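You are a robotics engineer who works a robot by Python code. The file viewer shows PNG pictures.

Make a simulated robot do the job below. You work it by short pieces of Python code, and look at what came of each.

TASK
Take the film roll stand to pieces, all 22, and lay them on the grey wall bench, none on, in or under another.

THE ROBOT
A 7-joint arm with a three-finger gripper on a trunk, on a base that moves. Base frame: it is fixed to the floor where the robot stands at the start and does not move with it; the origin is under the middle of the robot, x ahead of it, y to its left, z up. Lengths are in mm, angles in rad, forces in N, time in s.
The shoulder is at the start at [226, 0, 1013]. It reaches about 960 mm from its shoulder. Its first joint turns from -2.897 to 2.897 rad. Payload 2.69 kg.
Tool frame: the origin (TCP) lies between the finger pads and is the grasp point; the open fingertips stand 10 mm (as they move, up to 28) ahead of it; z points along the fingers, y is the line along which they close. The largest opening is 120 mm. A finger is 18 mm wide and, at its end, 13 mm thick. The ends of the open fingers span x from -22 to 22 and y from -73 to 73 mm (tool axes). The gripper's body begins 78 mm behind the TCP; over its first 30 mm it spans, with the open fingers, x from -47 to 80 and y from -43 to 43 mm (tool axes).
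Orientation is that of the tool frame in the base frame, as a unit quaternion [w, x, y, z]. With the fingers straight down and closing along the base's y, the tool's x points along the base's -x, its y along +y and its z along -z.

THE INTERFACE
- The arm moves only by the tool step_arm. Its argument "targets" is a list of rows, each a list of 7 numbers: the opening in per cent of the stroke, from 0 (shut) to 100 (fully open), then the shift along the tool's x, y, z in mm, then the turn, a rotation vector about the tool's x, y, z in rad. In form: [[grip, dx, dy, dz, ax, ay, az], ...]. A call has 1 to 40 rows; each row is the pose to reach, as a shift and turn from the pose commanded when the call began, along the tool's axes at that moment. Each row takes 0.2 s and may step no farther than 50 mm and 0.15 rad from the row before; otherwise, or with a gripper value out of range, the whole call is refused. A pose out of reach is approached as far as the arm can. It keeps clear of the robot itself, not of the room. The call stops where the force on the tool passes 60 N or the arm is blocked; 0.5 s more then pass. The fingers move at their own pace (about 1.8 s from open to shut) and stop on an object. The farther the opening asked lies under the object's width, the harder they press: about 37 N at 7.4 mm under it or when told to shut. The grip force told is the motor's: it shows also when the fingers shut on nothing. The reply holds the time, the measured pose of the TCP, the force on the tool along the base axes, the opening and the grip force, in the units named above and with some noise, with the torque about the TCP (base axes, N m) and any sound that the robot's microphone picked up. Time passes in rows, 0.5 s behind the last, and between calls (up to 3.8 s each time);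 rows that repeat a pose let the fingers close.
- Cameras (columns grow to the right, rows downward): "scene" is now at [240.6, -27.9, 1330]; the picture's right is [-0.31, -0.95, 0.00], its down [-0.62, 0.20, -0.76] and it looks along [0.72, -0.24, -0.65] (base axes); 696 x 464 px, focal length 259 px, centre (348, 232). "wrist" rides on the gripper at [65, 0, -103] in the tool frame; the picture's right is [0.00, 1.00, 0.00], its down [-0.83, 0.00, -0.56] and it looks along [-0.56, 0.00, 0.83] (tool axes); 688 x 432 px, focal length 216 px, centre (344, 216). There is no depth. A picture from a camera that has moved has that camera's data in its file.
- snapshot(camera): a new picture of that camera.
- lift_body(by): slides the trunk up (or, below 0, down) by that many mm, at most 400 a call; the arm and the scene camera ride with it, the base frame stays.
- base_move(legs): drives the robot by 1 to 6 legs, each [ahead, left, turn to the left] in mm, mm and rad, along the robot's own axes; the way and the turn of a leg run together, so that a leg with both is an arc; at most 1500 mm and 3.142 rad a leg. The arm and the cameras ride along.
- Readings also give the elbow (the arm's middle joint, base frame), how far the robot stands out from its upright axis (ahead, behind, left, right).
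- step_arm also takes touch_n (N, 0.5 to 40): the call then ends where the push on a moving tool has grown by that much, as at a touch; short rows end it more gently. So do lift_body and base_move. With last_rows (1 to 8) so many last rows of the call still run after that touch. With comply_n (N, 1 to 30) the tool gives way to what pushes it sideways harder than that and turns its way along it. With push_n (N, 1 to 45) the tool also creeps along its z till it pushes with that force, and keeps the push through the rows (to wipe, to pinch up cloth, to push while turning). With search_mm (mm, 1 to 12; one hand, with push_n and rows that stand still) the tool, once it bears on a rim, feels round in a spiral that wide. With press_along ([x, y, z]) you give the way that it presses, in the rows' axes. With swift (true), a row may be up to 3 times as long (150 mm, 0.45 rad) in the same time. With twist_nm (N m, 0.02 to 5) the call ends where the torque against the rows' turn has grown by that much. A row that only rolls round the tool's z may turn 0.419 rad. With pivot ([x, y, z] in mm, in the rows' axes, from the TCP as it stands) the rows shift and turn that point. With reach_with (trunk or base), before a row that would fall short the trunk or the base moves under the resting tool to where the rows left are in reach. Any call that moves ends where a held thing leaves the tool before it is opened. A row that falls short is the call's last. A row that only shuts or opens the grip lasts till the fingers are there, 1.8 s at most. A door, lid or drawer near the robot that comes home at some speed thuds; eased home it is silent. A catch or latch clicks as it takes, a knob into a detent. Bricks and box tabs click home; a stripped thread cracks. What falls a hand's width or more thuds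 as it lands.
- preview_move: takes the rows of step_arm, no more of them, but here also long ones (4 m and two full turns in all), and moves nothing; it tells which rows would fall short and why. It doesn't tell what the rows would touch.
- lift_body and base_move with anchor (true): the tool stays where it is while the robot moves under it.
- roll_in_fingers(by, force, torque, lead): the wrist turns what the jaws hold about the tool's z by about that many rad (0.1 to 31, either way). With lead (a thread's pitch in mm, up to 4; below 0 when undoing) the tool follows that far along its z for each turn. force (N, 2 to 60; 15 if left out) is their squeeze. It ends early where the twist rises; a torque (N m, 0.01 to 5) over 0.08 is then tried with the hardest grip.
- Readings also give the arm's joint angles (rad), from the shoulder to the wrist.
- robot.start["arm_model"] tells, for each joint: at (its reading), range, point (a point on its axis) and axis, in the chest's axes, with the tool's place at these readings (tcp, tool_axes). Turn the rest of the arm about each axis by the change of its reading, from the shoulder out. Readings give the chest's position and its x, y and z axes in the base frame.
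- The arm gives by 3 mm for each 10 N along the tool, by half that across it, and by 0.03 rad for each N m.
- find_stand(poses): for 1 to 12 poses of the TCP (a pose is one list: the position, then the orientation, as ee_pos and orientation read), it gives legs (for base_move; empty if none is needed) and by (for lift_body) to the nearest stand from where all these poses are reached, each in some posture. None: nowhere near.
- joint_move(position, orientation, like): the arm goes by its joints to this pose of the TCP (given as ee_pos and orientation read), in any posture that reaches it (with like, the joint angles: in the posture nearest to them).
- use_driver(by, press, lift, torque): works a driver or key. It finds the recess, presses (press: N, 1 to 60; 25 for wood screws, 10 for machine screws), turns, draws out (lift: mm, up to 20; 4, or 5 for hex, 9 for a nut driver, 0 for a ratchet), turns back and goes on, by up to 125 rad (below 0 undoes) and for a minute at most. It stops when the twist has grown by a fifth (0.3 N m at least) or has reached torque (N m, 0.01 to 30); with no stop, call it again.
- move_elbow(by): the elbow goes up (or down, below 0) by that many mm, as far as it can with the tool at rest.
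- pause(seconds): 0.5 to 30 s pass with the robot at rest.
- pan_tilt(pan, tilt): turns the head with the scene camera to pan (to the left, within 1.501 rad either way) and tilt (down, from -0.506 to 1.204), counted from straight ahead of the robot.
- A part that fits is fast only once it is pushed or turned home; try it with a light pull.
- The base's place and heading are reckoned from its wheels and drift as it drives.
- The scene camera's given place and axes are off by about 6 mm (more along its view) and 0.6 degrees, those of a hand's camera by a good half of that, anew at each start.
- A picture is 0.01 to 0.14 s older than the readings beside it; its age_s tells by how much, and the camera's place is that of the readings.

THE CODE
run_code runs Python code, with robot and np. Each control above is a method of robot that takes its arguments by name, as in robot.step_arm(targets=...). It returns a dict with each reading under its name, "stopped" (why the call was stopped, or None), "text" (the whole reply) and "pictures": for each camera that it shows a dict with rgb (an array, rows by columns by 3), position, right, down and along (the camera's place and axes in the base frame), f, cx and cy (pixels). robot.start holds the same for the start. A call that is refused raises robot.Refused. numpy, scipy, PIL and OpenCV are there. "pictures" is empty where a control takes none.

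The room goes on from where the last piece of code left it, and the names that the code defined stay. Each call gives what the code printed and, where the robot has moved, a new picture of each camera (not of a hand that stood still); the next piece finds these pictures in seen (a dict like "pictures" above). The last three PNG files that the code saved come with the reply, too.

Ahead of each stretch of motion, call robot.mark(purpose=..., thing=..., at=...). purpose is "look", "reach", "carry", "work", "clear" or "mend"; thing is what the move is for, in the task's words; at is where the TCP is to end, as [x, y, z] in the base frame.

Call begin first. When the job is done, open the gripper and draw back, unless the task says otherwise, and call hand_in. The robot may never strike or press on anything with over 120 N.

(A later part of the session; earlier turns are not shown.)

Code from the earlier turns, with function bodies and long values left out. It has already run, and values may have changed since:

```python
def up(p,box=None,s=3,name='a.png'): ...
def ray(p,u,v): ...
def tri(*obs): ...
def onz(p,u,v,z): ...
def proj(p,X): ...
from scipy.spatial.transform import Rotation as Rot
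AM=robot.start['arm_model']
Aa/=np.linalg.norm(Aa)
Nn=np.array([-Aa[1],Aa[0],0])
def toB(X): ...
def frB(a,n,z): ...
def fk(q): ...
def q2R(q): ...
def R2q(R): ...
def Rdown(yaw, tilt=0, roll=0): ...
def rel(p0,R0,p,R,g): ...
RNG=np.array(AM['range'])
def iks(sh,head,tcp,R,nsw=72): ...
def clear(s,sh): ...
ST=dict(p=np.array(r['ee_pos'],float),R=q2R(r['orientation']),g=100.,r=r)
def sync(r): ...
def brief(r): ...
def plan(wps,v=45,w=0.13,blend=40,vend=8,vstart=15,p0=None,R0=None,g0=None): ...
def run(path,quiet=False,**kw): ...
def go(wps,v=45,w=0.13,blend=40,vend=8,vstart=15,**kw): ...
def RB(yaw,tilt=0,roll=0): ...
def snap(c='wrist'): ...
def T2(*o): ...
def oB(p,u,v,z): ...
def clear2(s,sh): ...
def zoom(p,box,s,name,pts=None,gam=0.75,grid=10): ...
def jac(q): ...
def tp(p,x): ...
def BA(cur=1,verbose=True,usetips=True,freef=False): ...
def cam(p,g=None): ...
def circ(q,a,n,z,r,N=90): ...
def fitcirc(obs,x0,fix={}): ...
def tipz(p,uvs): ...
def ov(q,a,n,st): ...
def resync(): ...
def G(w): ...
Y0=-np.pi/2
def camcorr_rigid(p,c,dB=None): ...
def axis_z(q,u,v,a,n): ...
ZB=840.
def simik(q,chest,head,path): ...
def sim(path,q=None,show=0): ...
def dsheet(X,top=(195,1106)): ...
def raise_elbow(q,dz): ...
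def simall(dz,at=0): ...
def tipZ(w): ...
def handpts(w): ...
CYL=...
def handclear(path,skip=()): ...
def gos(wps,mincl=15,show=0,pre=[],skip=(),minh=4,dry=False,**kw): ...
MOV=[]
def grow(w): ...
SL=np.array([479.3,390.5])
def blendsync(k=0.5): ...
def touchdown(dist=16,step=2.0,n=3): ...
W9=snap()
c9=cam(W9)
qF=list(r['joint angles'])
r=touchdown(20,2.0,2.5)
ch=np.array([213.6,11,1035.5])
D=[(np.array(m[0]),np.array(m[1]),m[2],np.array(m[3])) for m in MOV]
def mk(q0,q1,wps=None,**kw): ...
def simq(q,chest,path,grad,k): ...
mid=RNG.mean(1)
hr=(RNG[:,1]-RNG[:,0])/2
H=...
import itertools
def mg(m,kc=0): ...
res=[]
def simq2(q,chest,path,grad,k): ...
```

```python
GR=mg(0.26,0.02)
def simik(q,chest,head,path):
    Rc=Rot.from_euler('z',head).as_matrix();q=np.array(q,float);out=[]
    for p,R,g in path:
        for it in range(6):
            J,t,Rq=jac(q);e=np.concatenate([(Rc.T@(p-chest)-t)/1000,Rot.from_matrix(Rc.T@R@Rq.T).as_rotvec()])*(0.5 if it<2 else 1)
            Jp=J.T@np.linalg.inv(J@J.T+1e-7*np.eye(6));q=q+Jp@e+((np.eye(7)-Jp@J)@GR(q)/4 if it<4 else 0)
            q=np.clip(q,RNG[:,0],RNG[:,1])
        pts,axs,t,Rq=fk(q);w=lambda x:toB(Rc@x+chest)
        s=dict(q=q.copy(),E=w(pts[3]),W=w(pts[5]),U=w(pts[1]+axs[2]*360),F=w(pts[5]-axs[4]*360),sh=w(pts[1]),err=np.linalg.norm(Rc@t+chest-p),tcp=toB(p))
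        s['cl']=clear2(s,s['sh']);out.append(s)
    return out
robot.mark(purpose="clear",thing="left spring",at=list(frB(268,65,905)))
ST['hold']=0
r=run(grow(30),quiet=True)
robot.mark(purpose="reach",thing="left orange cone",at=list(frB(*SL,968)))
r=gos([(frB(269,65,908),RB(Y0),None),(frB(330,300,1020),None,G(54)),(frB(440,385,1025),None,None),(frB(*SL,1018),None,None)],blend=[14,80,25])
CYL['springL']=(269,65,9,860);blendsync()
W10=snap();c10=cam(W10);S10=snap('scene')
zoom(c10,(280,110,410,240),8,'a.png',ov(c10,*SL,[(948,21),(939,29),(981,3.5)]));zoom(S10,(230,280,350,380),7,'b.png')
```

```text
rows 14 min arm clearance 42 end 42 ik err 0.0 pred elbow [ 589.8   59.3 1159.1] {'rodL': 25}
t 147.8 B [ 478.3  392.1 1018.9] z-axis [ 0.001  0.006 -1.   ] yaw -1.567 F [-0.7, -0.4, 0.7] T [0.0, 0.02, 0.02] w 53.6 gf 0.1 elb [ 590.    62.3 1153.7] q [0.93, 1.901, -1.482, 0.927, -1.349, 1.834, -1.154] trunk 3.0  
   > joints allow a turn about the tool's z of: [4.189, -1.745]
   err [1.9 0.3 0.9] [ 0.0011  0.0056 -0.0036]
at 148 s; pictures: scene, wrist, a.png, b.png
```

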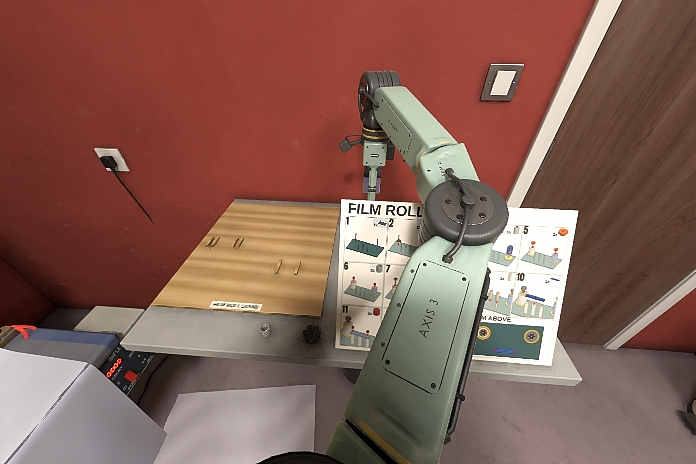

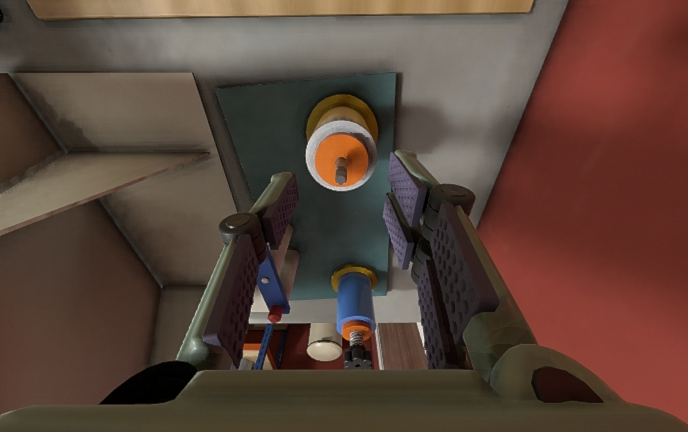

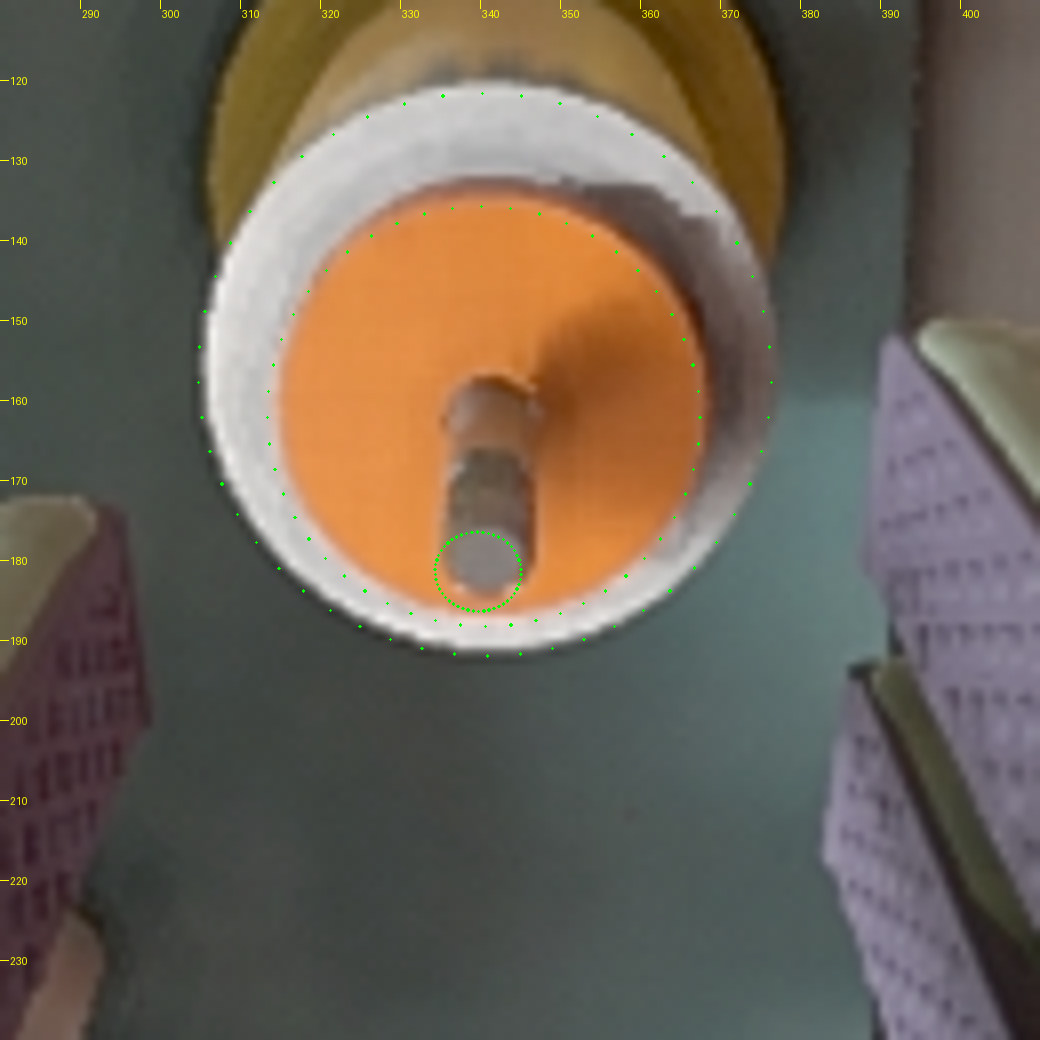

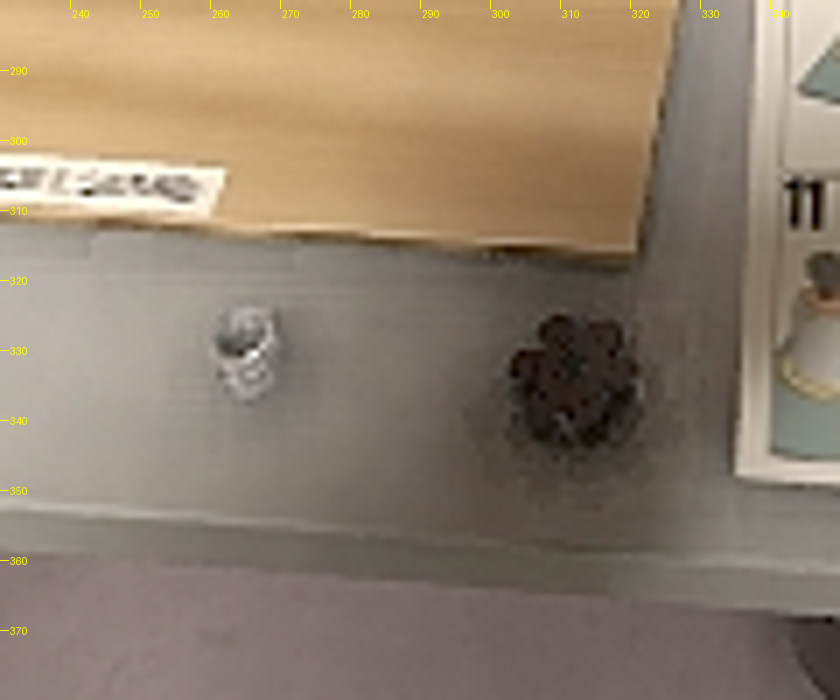

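```python
SL=np.array([479.3,391.])
r=robot.move_elbow(by=65);ST['r']=r;brief(r)
r=gos([(frB(*SL,967),RB(Y0),G(54))],skip=('spindleL',),vend=12,vstart=25)
r=run(grow(35))
W11=snap();c11=cam(W11)
zoom(c11,(270,120,420,260),7,'a.png',ov(c11,*SL,[(947,21),(938,29)]))
```

```text
t 149.0 B [ 478.3  391.9 1019.2] z-axis [ 0.001  0.006 -1.   ] yaw -1.567 F [-0.2, 0.7, -0.1] T [0.02, -0.01, 0.0] w 53.6 gf 0.0 elb [ 564.1   40.9 1216.1] q [0.885, 2.143, -2.0, 0.927, -0.869, 1.614, -1.264] trunk 3.0  
rows 3 min arm clearance 47 end 47 ik err 0.0 pred elbow [ 589.6   46.9 1185.5] {'rodL': 21}
t 149.9 B [480.8 390.7 966.5] z-axis [ 0.001  0.006 -1.   ] yaw -1.569 F [-0.4, 0.2, 0.0] T [0.02, 0.02, 0.01] w 53.6 gf 0.1 elb [ 589.7   44.1 1186.9] q [0.951, 2.044, -1.887, 1.04, -1.007, 1.562, -1.185] trunk 3.0  
   > joints allow a turn about the tool's z of: [4.189, -1.92]
   err [-0.8 -1.3 -0.5] [ 0.0011  0.0056 -0.0019]
t 151.1 B [482.1 389.8 967.4] z-axis [ 0.002  0.004 -1.   ] yaw -1.569 F [-0.3, 0.5, 4.4] T [0.0, 0.04, 0.01] w 41.3 gf 21.9 elb [ 589.7   44.1 1186.9] q [0.953, 2.046, -1.887, 1.04, -1.005, 1.56, -1.185] trunk 3.0  
   > mean force: [-0.09, 0.27, 3.07]
   > joints allow a turn about the tool's z of: [4.189, -1.92]
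   err [-2.2 -2.2  0.4] [-0.0006  0.0044 -0.0019]
at 151 s; pictures: scene, wrist, a.png
```

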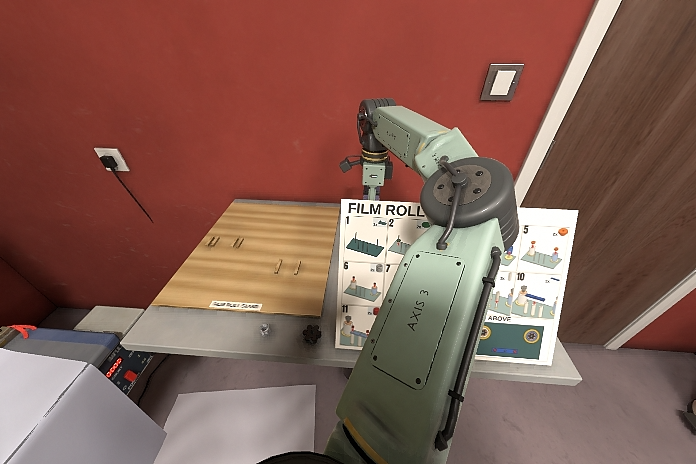

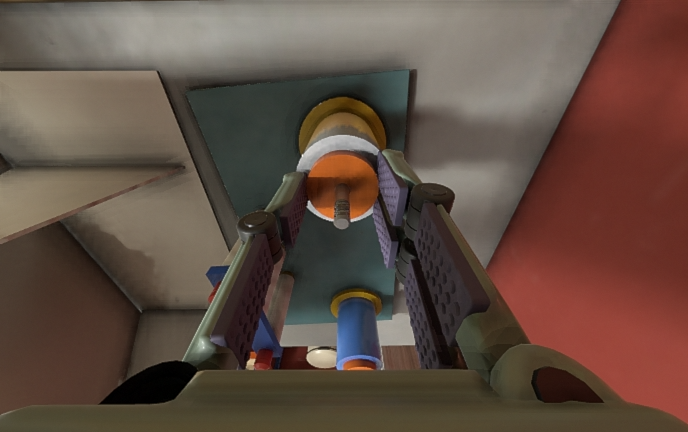

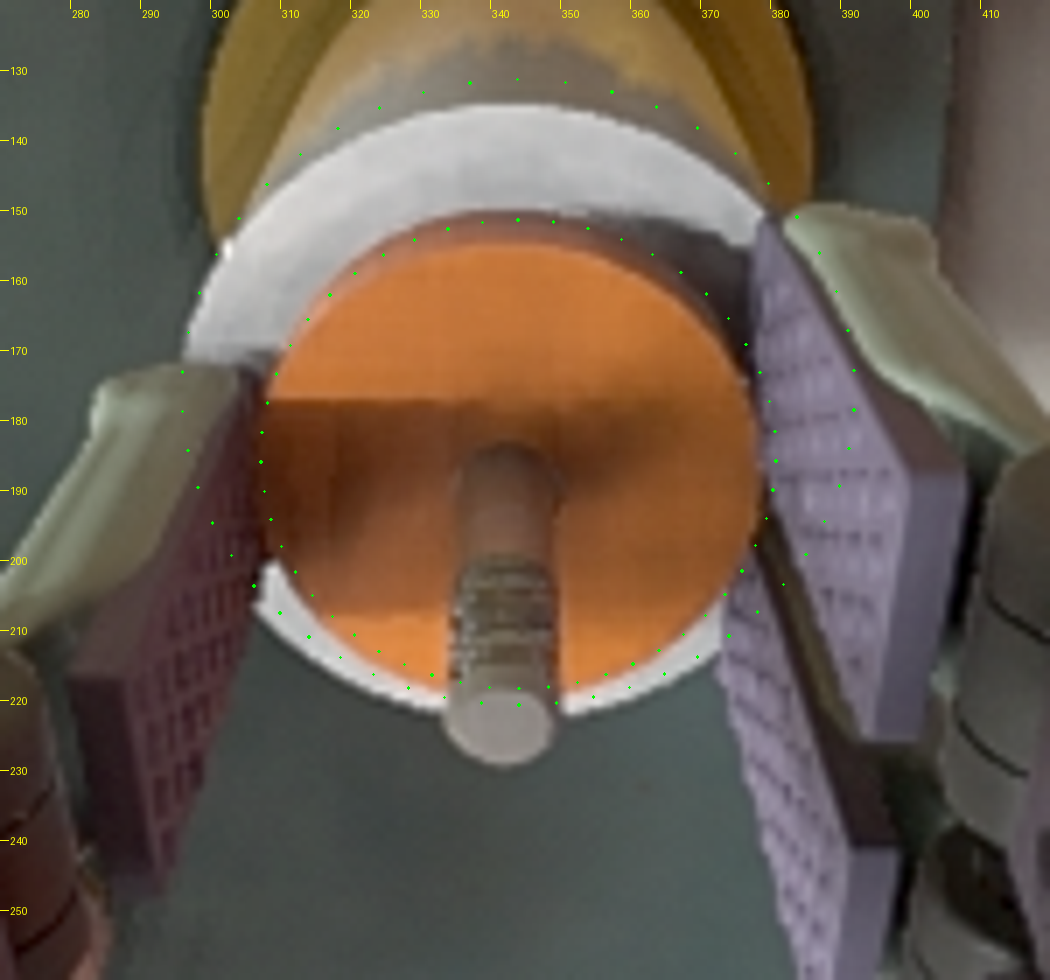

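```python
def lift(dz,step=5,n=8,dxy=(0,0),**kw):
    k=int(np.ceil(dz/step));p0,R0=ST['p'].copy(),ST['R'].copy();pp=[(p0+np.array([0,0,dz*(i+1)/k])+(Aa*dxy[0]+Nn*dxy[1])*min(1,(i+1)/2),R0,ST['g']) for i in range(k)]
    r=run(pp,touch_n=n,**kw)
    if r['stopped'] and 'changed by' in r['stopped']: ST['p']=np.array([p0[0],p0[1],r['ee_pos'][2]]);ST['R']=R0
    return r
ST['hold']=41
robot.mark(purpose="carry",thing="left orange cone",at=list(frB(320,64,880)))
r=lift(70,n=10)
W12=snap();c12=cam(W12)
zoom(c12,(270,100,420,240),7,'a.png',ov(c12,*SL,[(938,29)]))
```

```text
t 154.3 B [ 481.1  389.1 1037.3] z-axis [ 0.004  0.005 -1.   ] yaw -1.569 F [0.6, -0.1, 0.2] T [0.0, -0.02, -0.02] w 41.1 gf 20.7 elb [ 573.2   49.  1192. ] q [0.909, 2.049, -1.735, 0.887, -1.094, 1.747, -1.215] trunk 3.0  
   > joints allow a turn about the tool's z of: [4.189, -1.745]
   err [-2.4 -1.   0.3] [-0.0017  0.0061 -0.0019]
at 154 s; pictures: scene, wrist, a.png
```

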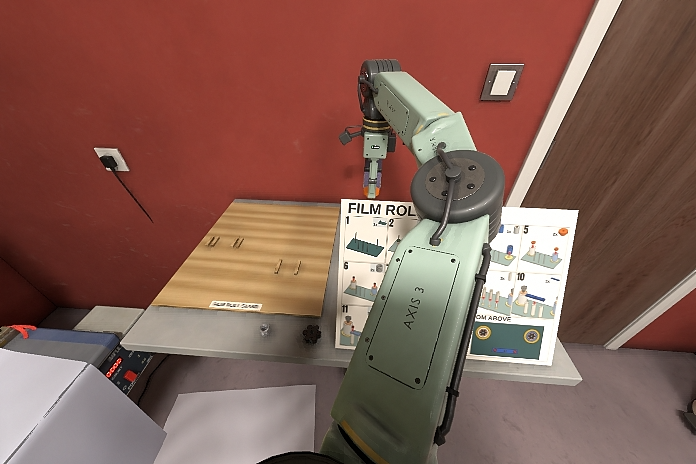

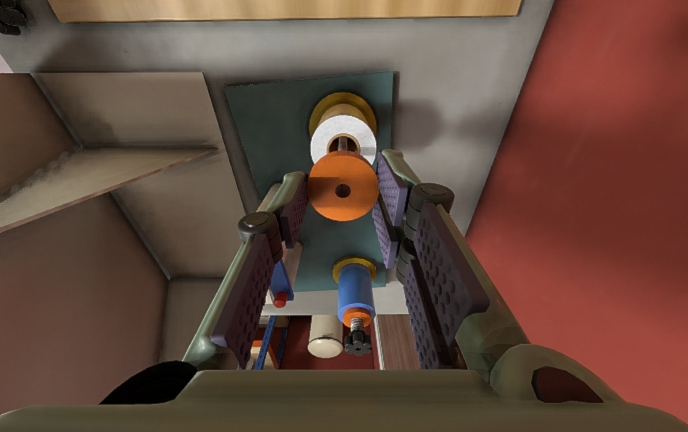

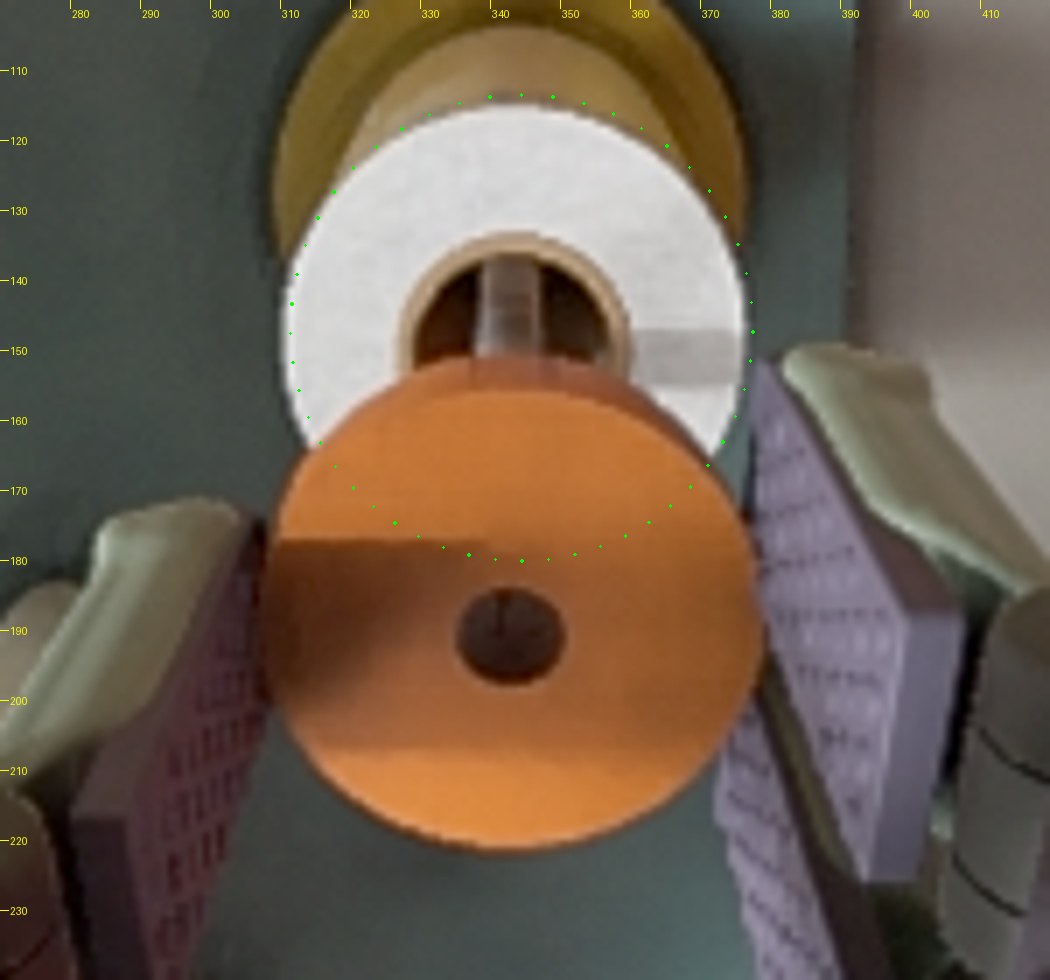

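```python
blendsync()
r=gos([(frB(480,390,1050),RB(Y0),None),(frB(330,300,1040),None,None),(frB(317,72,945),None,None),(frB(317,64,896),None,None)],blend=[8,90,30])
blendsync();W13=snap();c13=cam(W13);S13=snap('scene')
zoom(c13,(260,60,430,300),5,'a.png',ov(c13,317,64,[(840,12)]));zoom(S13,(240,290,340,370),9,'b.png')
```

```text
rows 13 min arm clearance 71 end 83 ik err 0.0 pred elbow [ 674.5    9.5 1139.6] {'knobL': 23, 'springL': 25}
t 157.3 B [316.2  63.6 892.3] z-axis [ 0.001 -0.004 -1.   ] yaw -1.57 F [-0.2, -1.1, -0.1] T [0.01, 0.0, -0.03] w 41.1 gf 20.4 elb [ 671.2    8.7 1147.8] q [1.218, 1.876, -1.391, 2.339, -1.23, 1.491, -0.061] trunk 3.0  
   > joints allow a turn about the tool's z of: [1.396, -2.967]
   err [-0.1  0.8 -3.7] [-0.0022 -0.0039 -0.0008]
at 157 s; pictures: scene, wrist, a.png, b.png
```

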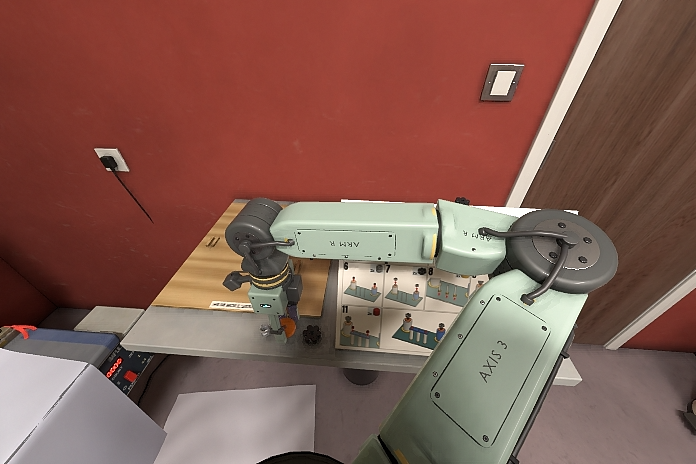

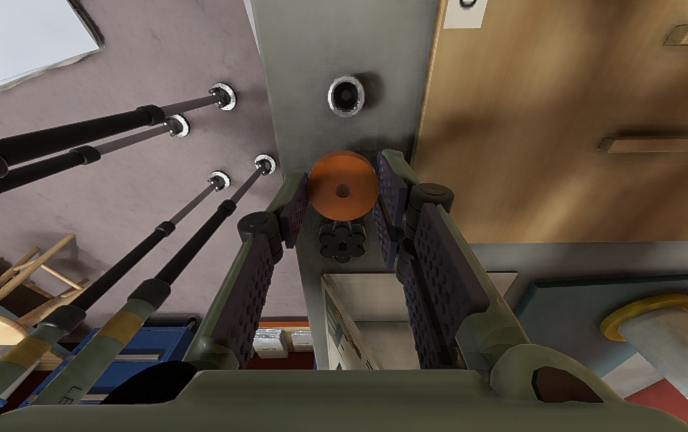

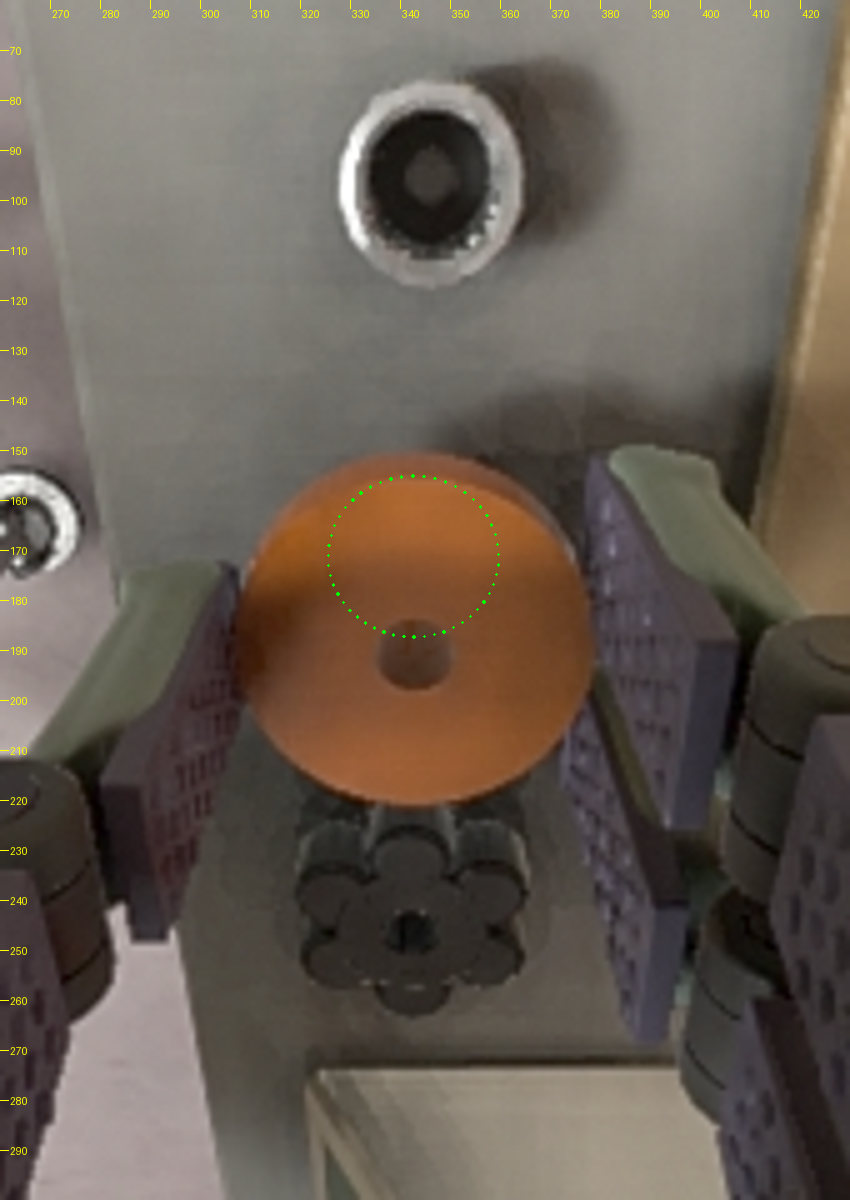

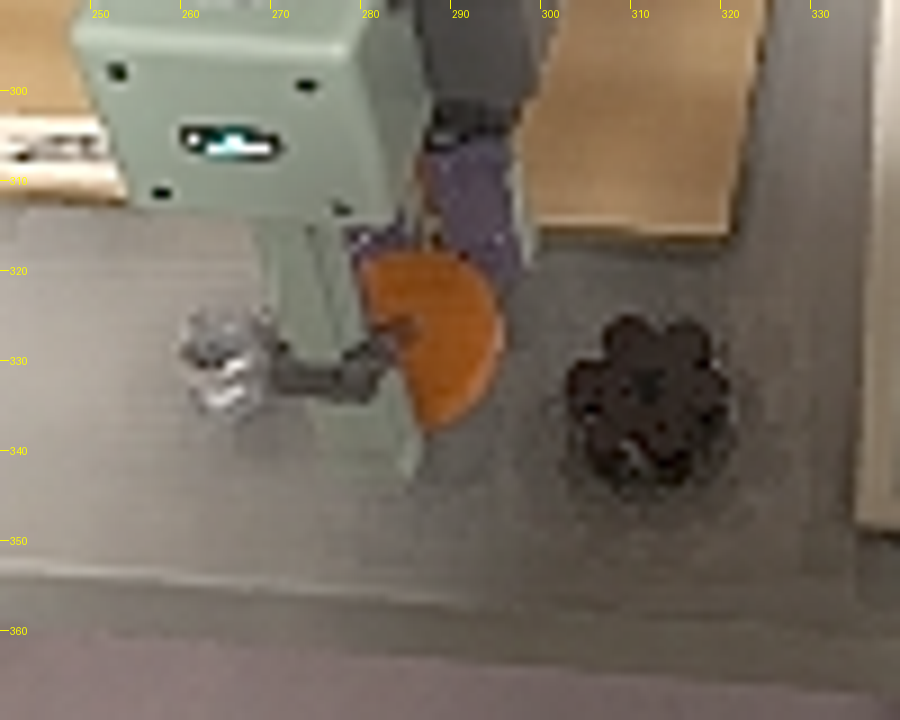

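```python
r=touchdown(30,2.0,2.5)
assert r['stopped'] and r['ee_pos'][2]>868
robot.mark(purpose="clear",thing="left orange cone",at=list(frB(317,64,915)))
ST['hold']=0;zc=r['ee_pos'][2]
r=run(grow(53),quiet=True)
robot.mark(purpose="reach",thing="white film roll",at=list(frB(*SL,945)))
r=gos([(frB(317,64,zc+36),RB(Y0),None),(frB(320,300,1020),None,G(72)),(frB(440,385,1020),None,None),(frB(*SL,1012),None,None)],blend=[14,80,25])
CYL['coneL']=(317,64,21,862);blendsync()
W14=snap();c14=cam(W14);S14=snap('scene')
zoom(c14,(280,90,410,220),8,'a.png',ov(c14,*SL,[(938,29),(981,3.5)]));zoom(S14,(230,280,350,380),7,'b.png')
```

```text
t 159.6 B [317.2  63.8 880.3] z-axis [ 0.001 -0.004 -1.   ] yaw -1.57 F [0.6, 0.0, -0.5] T [0.01, 0.0, 0.0] w 41.1 gf 20.6 elb [ 669.5   10.7 1144.9] q [1.213, 1.864, -1.426, 2.347, -1.264, 1.473, -0.054] trunk 3.0 STOP stopped in row 9: the force on the tool changed by as much as was asked; the commanded pose now lies on the row's line, as far along as the tool got
   > joints allow a turn about the tool's z of: [1.571, -2.967]
   > stopped in row 9: the force on the tool changed by as much as was asked; the commanded pose now lies on the row's line, as far along as the tool got
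rows 13 min arm clearance 37 end 37 ik err 0.0 pred elbow [ 591.8   59.6 1155.9] {'knobL': 29}
t 163.3 B [ 481.4  390.9 1014.1] z-axis [-0.002 -0.004 -1.   ] yaw -1.572 F [0.2, 0.2, 0.1] T [-0.02, 0.05, -0.03] w 71.3 gf 0.1 elb [ 592.2   57.7 1155.3] q [0.944, 1.902, -1.497, 0.953, -1.34, 1.82, -1.143] trunk 3.0  
   > joints allow a turn about the tool's z of: [4.189, -1.745]
   err [-0.9 -1.9  2.1] [ 0.0006 -0.0044  0.0008]
at 163 s; pictures: scene, wrist, a.png, b.png
```

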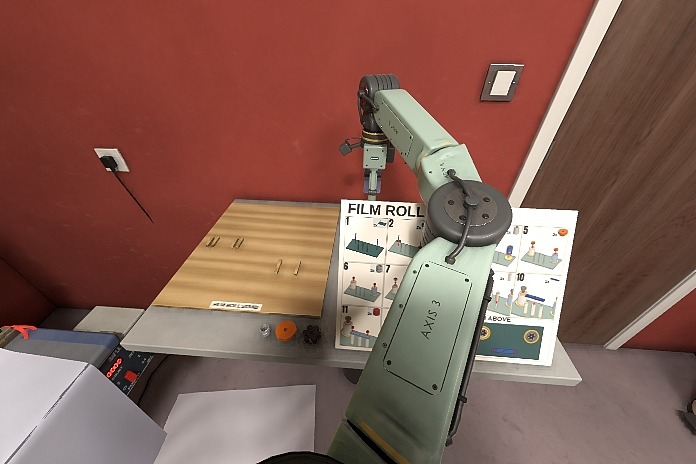

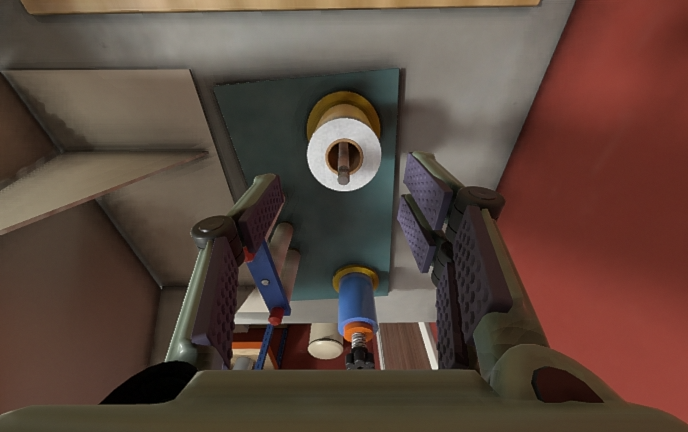

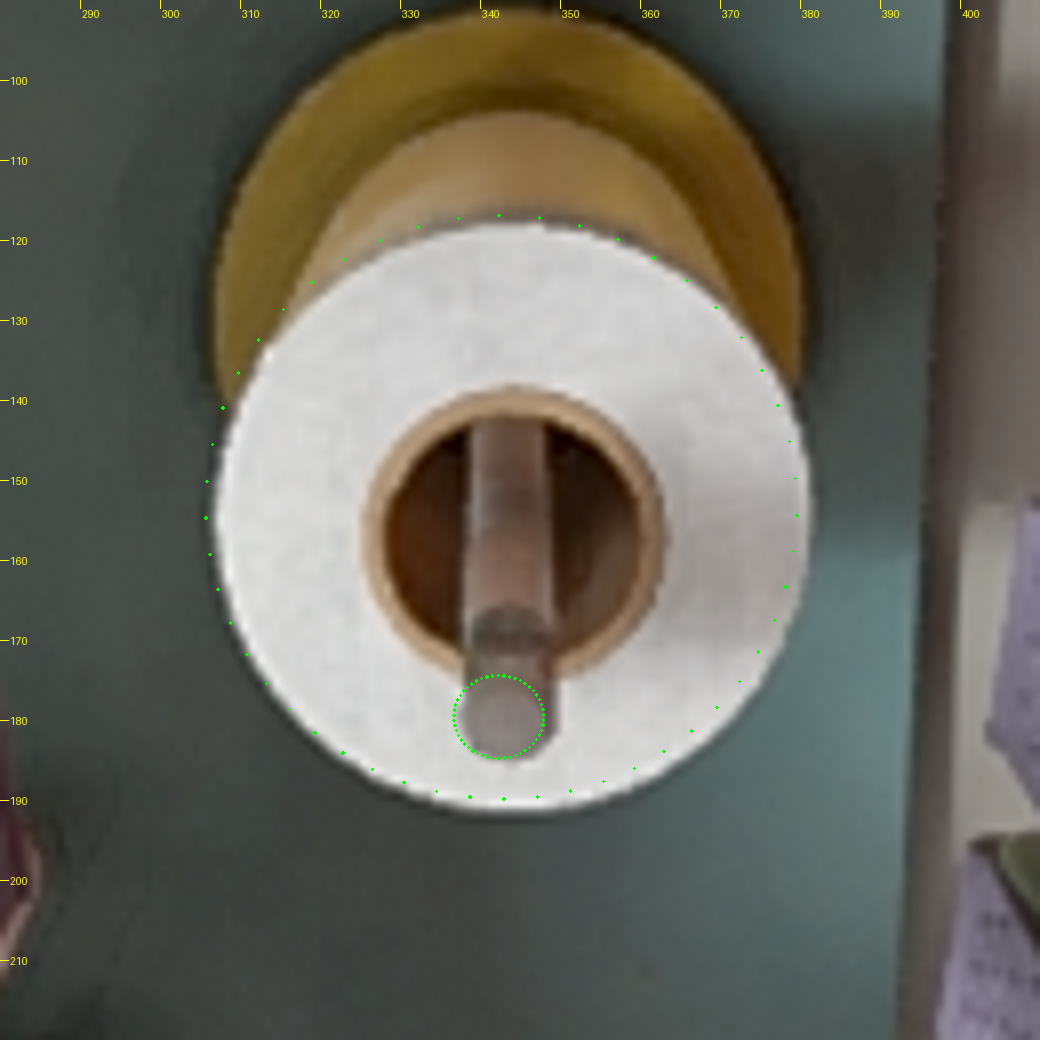

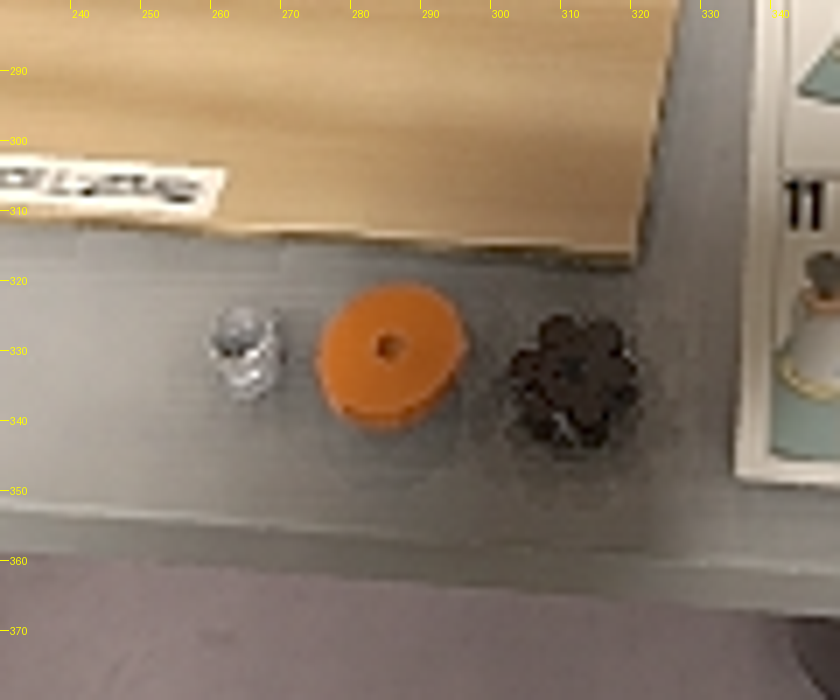

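```python
SL=np.array([480.2,391.5])
r=robot.move_elbow(by=62);ST['r']=r;brief(r)
r=gos([(frB(*SL,942),RB(Y0),G(72))],skip=('spindleL',),vend=14,vstart=28)
r=run(grow(50))
ST['hold']=58
robot.mark(purpose="carry",thing="white film roll",at=list(frB(28,64,923)))
r=lift(20,n=12)
W15=snap();c15=cam(W15)
zoom(c15,(260,80,430,250),6,'a.png')
```

```text
t 164.4 B [ 480.2  390.  1014.2] z-axis [-0.003 -0.007 -1.   ] yaw -1.57 F [-0.4, 0.9, -0.1] T [-0.02, -0.01, 0.05] w 71.3 gf 0.1 elb [ 568.8   39.  1213.7] q [0.904, 2.124, -1.955, 0.955, -0.916, 1.616, -1.239] trunk 3.0  
rows 3 min arm clearance 29 end 29 ik err 0.0 pred elbow [ 597.3   49.3 1173.5] {}
t 165.5 B [480.2 391.3 940.5] z-axis [-0.002  0.003 -1.   ] yaw -1.572 F [0.0, 0.2, -0.2] T [0.01, 0.0, -0.02] w 71.3 gf 0.1 elb [ 600.4   51.7 1163.5] q [0.972, 1.967, -1.812, 1.07, -1.108, 1.564, -1.147] trunk 3.0  
   > joints allow a turn about the tool's z of: [4.189, -1.92]
   err [-0.2  0.  -1.5] [0.0033 0.0022 0.0008]
t 166.6 B [480.4 391.  940.9] z-axis [-0.003  0.001 -1.   ] yaw -1.572 F [-0.3, 0.4, -0.5] T [-0.03, 0.02, -0.02] w 57.6 gf 36.3 elb [ 600.3   52.4 1161.2] q [0.972, 1.967, -1.813, 1.072, -1.108, 1.564, -1.145] trunk 3.0  
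   > mean force: [-0.27, -0.06, 0.38]
   > joints allow a turn about the tool's z of: [4.189, -1.92]
   err [-0.5 -0.1 -1.1] [ 0.0028 -0.0005  0.0008]
t 167.8 B [479.9 392.9 963. ] z-axis [-0.002  0.003 -1.   ] yaw -1.572 F [-1.0, -0.5, -1.6] T [0.03, 0.01, 0.01] w 57.6 gf 36.0 elb [ 595.9   52.8 1171.7] q [0.962, 1.988, -1.799, 1.037, -1.098, 1.599, -1.161] trunk 3.0  
   > joints allow a turn about the tool's z of: [4.189, -1.92]
   err [ 1.4 -0.3  1. ] [0.0033 0.0022 0.0008]
at 168 s; pictures: scene, wrist, a.png
```

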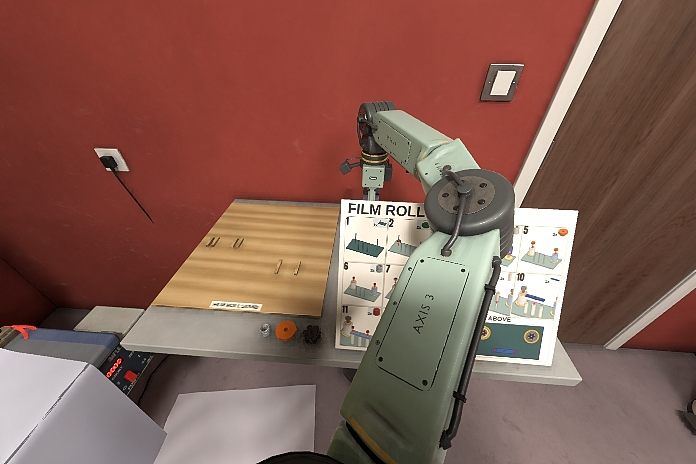

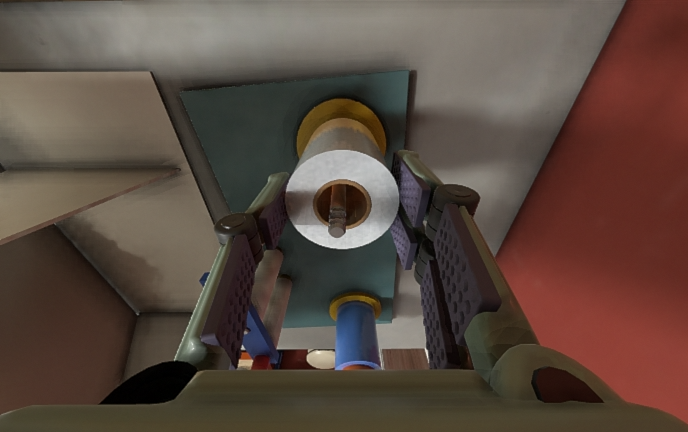

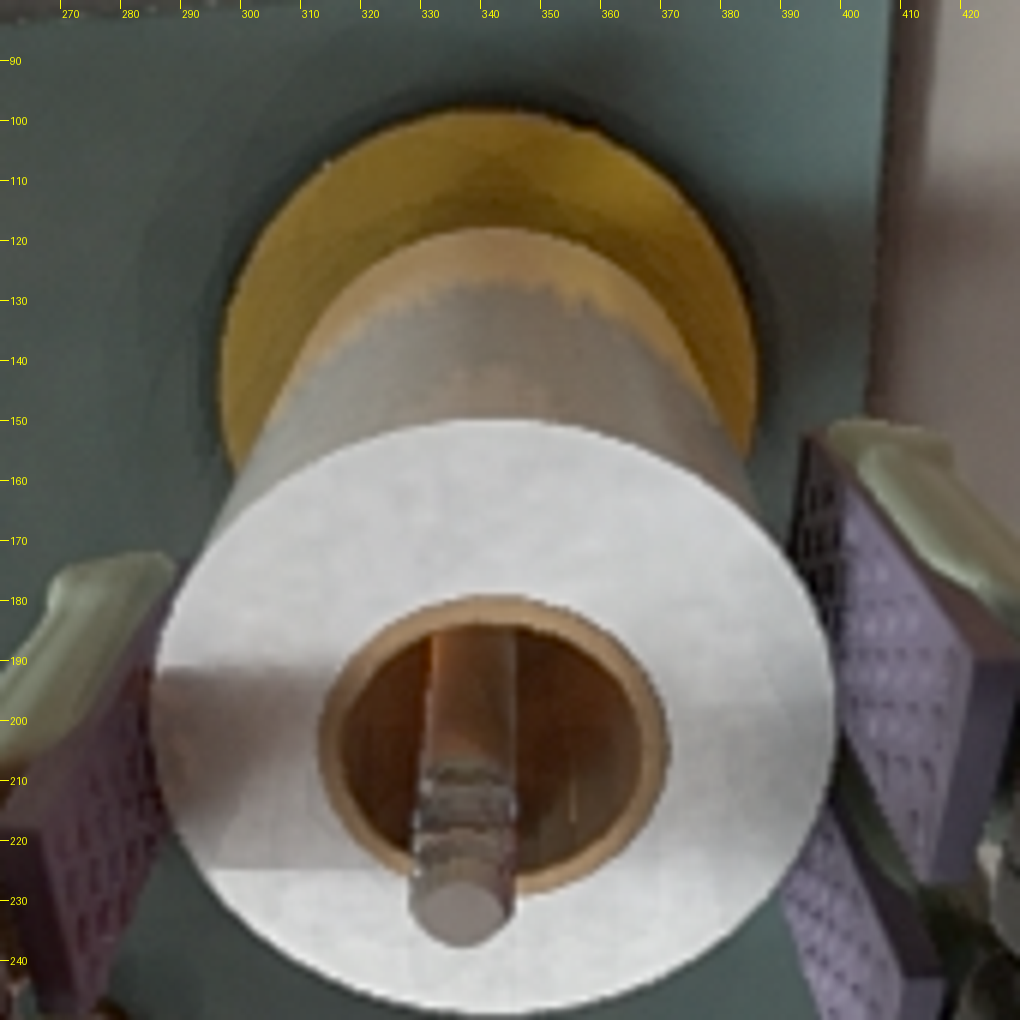

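```python
blendsync()
r=gos([(frB(480,391,1088),RB(Y0),None),(frB(330,330,1080),None,None),(frB(34,72,985),None,None),(frB(28,64,934),None,None)],blend=[12,80,40],v=[32,45,45,45],skip=('spindleL',),show=3)
blendsync();CYL.pop('spindleL');CYL['discL']=(480.2,391,41,866)
W16=snap();c16=cam(W16);S16=snap('scene')
zoom(c16,(240,30,450,260),5,'a.png',ov(c16,28,64,[(840,29)]));zoom(S16,(90,220,230,380),7,'b.png')
```

```text
[480.1 392.  984. ] E [ 592.1   51.  1176.4] cl 46 q [ 0.95  2.   -1.76  1.   -1.11  1.65 -1.17] err 0.0
   [ 479.9  391.1 1077.8] E [ 554.5   56.4 1198.2] cl 90 q [ 0.84  2.05 -1.67  0.75 -1.16  1.86 -1.26] err 0.0
   [ 371.4  345.4 1081.4] E [ 552.2   51.7 1208.1] cl 100 q [ 0.85  2.07 -1.54  1.05 -1.14  1.84 -0.93] err 0.0
   [ 263.9  272.3 1058.8] E [ 541.2   60.6 1199. ] cl 88 q [ 0.8   2.03 -1.43  1.35 -1.14  1.8  -0.56] err 0.0
   [ 166.8  187.7 1027.6] E [ 502.1   78.8 1182.4] cl 64 q [ 0.67  1.98 -1.37  1.56 -1.16  1.76 -0.22] err 0.0
   [ 70.4 103.7 996.7] E [ 426.2   90.  1168.3] cl 47 q [ 0.43  1.94 -1.4   1.62 -1.19  1.71  0.05] err 0.0
   [ 29.4  65.8 945.7] E [ 388.3   94.1 1146.5] cl 36 q [ 0.32  1.88 -1.47  1.66 -1.25  1.64  0.17] err 0.0
   [ 28.  64. 934.] E [ 387.3   95.6 1141.4] cl 33 q [ 0.32  1.87 -1.49  1.68 -1.27  1.62  0.18] err 0.0
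rows 20 min arm clearance 33 end 33 ik err 0.0 pred elbow [ 387.3   95.6 1141.4] {'rodL': 23}
t 172.2 B [ 27.   64.7 933.4] z-axis [ 0.002 -0.003 -1.   ] yaw -1.572 F [0.2, 0.0, -1.3] T [0.0, -0.02, -0.01] w 57.6 gf 35.3 elb [ 385.2   94.4 1146.8] q [0.321, 1.881, -1.503, 1.674, -1.258, 1.607, 0.176] trunk 3.0  
   > joints allow a turn about the tool's z of: [2.967, -3.142]
   err [ 1.   0.7 -0.6] [-0.0033 -0.0022  0.0008]
at 172 s; pictures: scene, wrist, a.png, b.png
```

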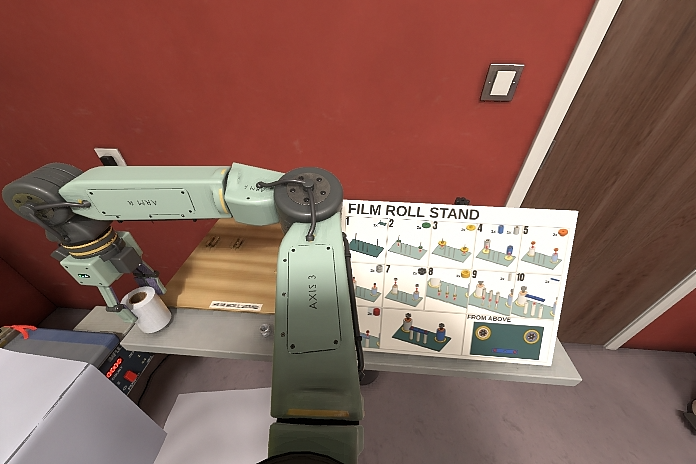

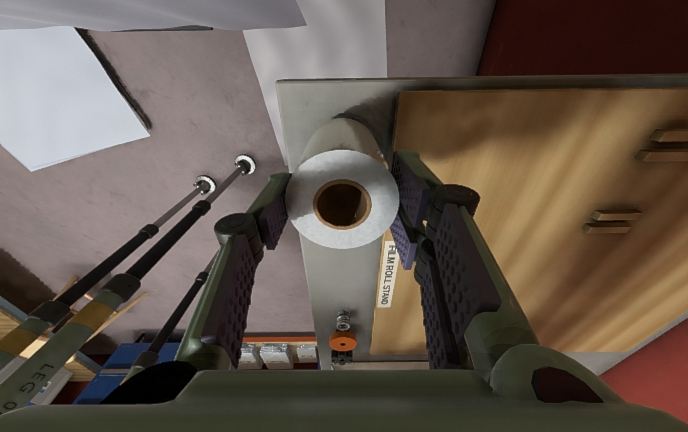

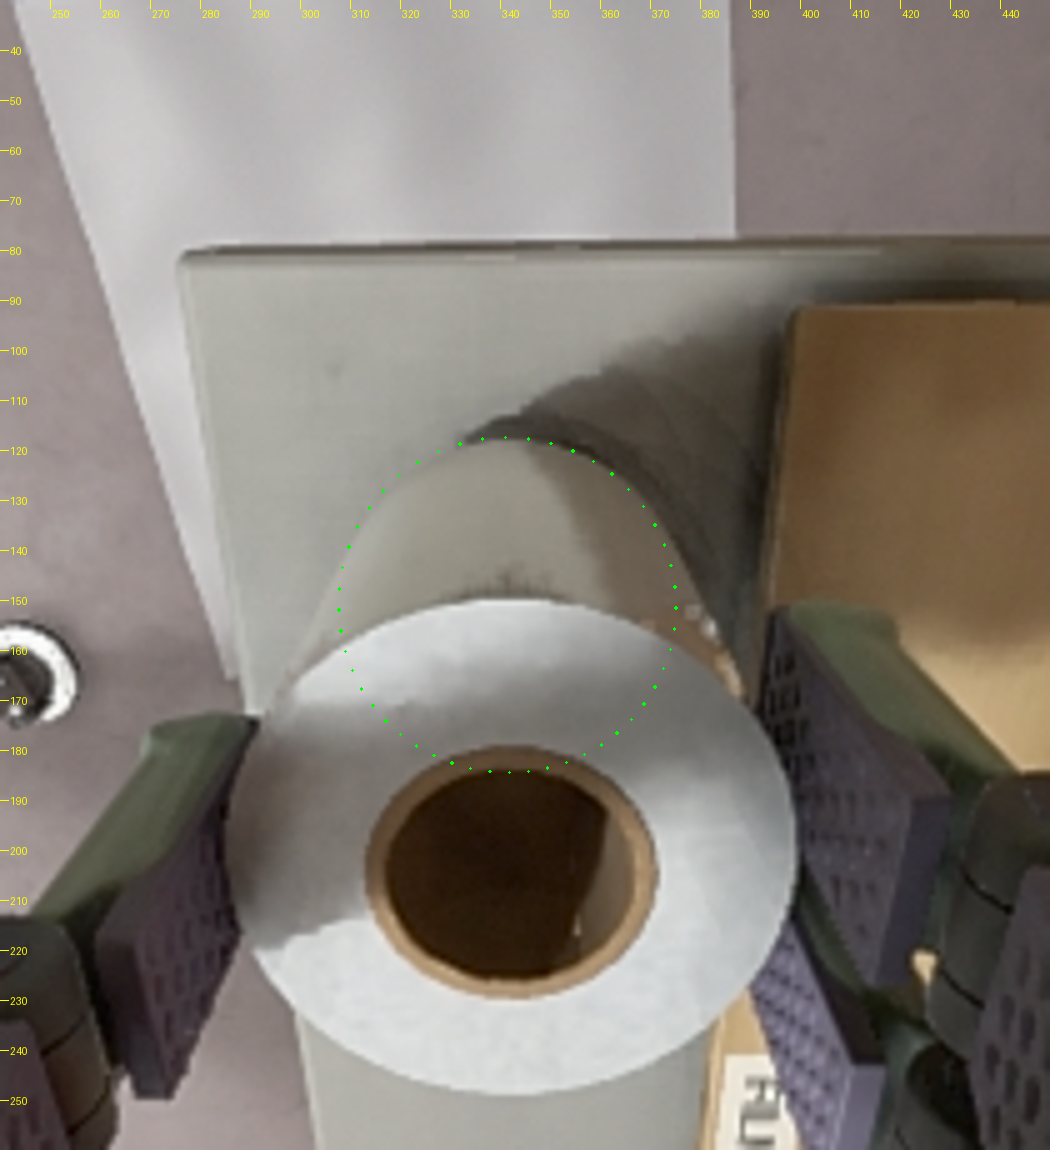

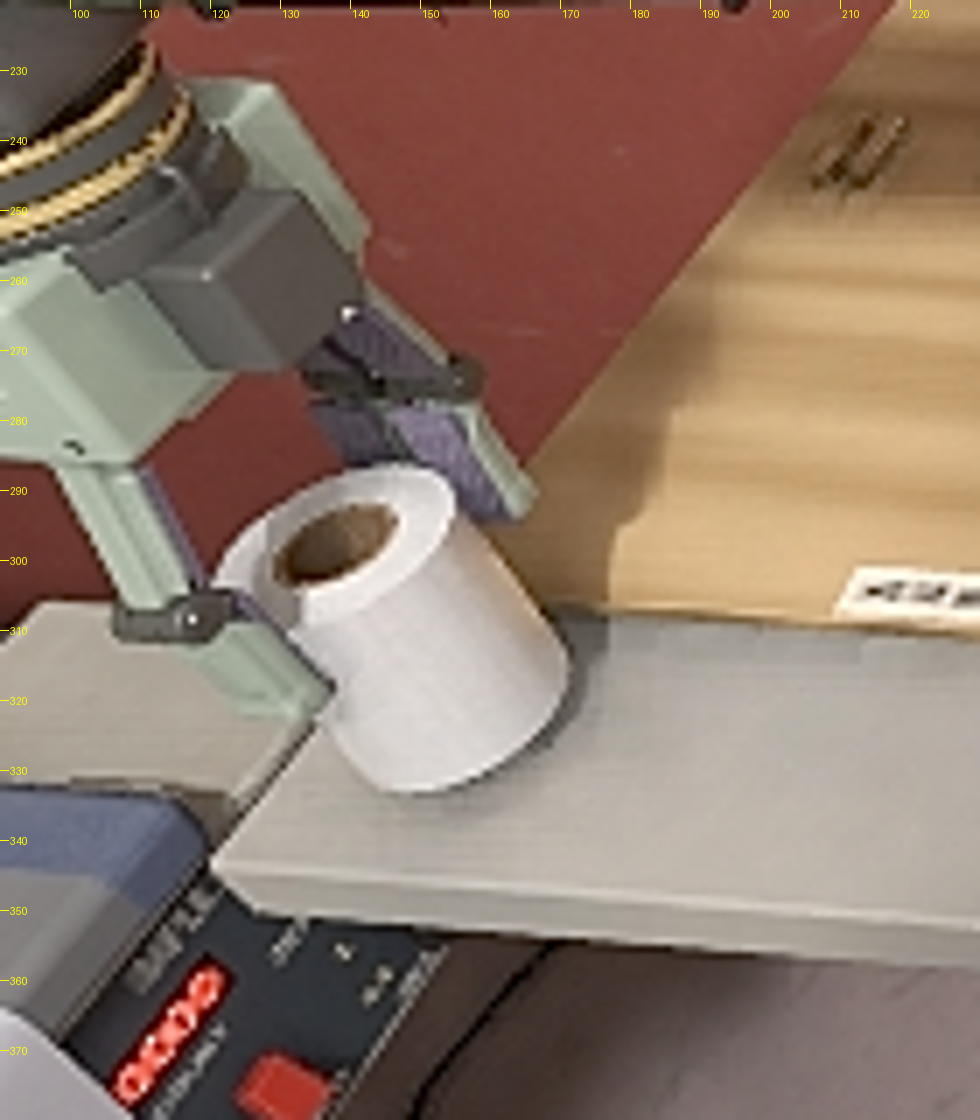

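```python
print([oB(c16,u,v,ZB) for u,v in ((277,81),(288,172),(302,240),(398,95),(380,240))])
r=touchdown(22,2.0,2.5)
assert r['stopped']
robot.mark(purpose="clear",thing="white film roll",at=list(frB(28,64,965)))
ST['hold']=0;zc=r['ee_pos'][2]
r=run(grow(70),quiet=True)
CYL['rollL']=(28,64,29,919)
C1=np.array([560.4,301.7]);C2=np.array([663.5,310.])
robot.mark(purpose="reach",thing="first red cap",at=list(frB(*C1,980)))
r=gos([(frB(28,64,zc+45),RB(Y0),None),(frB(330,305,1025),None,G(40)),(frB(520,302,1018),None,G(30)),(frB(*C1,1008),None,None)],blend=[14,90,25],skip=('rollL',))
blendsync()
W17=snap();c17=cam(W17);S17=snap('scene')
zoom(c17,(280,130,410,320),6,'a.png',ov(c17,*C1,[(950,7.5),(964.5,7.5)])+ov(c17,*C2,[(964.5,7.5)]));zoom(S17,(100,270,350,380),5,'b.png')
```

```text
[array([-25.6,  17.8, 840. ]), array([ 44.2,  15.4, 840. ]), array([124.2,  19.1, 840. ]), array([-16.3, 106.8, 840. ]), array([124.9, 105.7, 840. ])]
t 174.1 B [ 26.5  64.4 922.5] z-axis [ 0.004 -0.002 -1.   ] yaw -1.572 F [0.7, -0.7, 0.1] T [0.01, -0.01, 0.0] w 57.6 gf 36.0 elb [ 391.8   95.8 1141.2] q [0.321, 1.868, -1.518, 1.686, -1.272, 1.59, 0.182] trunk 2.0 STOP stopped in row 7: the force on the tool changed by as much as was asked; the commanded pose now lies on the row's line, as far along as the tool got
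   > joints allow a turn about the tool's z of: [2.967, -3.142]
   > stopped in row 7: the force on the tool changed by as much as was asked; the commanded pose now lies on the row's line, as far along as the tool got
rows 18 min arm clearance 39 end 58 ik err 0.0 pred elbow [ 697.6  -21.9 1158.2] {'r1': 15}
t 179.1 B [ 562.   300.3 1007.7] z-axis [-0.002 -0.001 -1.   ] yaw -1.579 F [-0.1, 0.7, 0.1] T [-0.01, -0.01, 0.01] w 30.2 gf 0.0 elb [ 701.7  -18.5 1141.1] q [1.326, 1.841, -1.335, 1.4, -1.337, 1.841, -1.051] trunk 2.0  
   > joints allow a turn about the tool's z of: [2.618, -1.92]
   err [-1.9 -0.9 -0.3] [ 0.0011 -0.0017  0.0081]
at 179 s; pictures: scene, wrist, a.png, b.png
```

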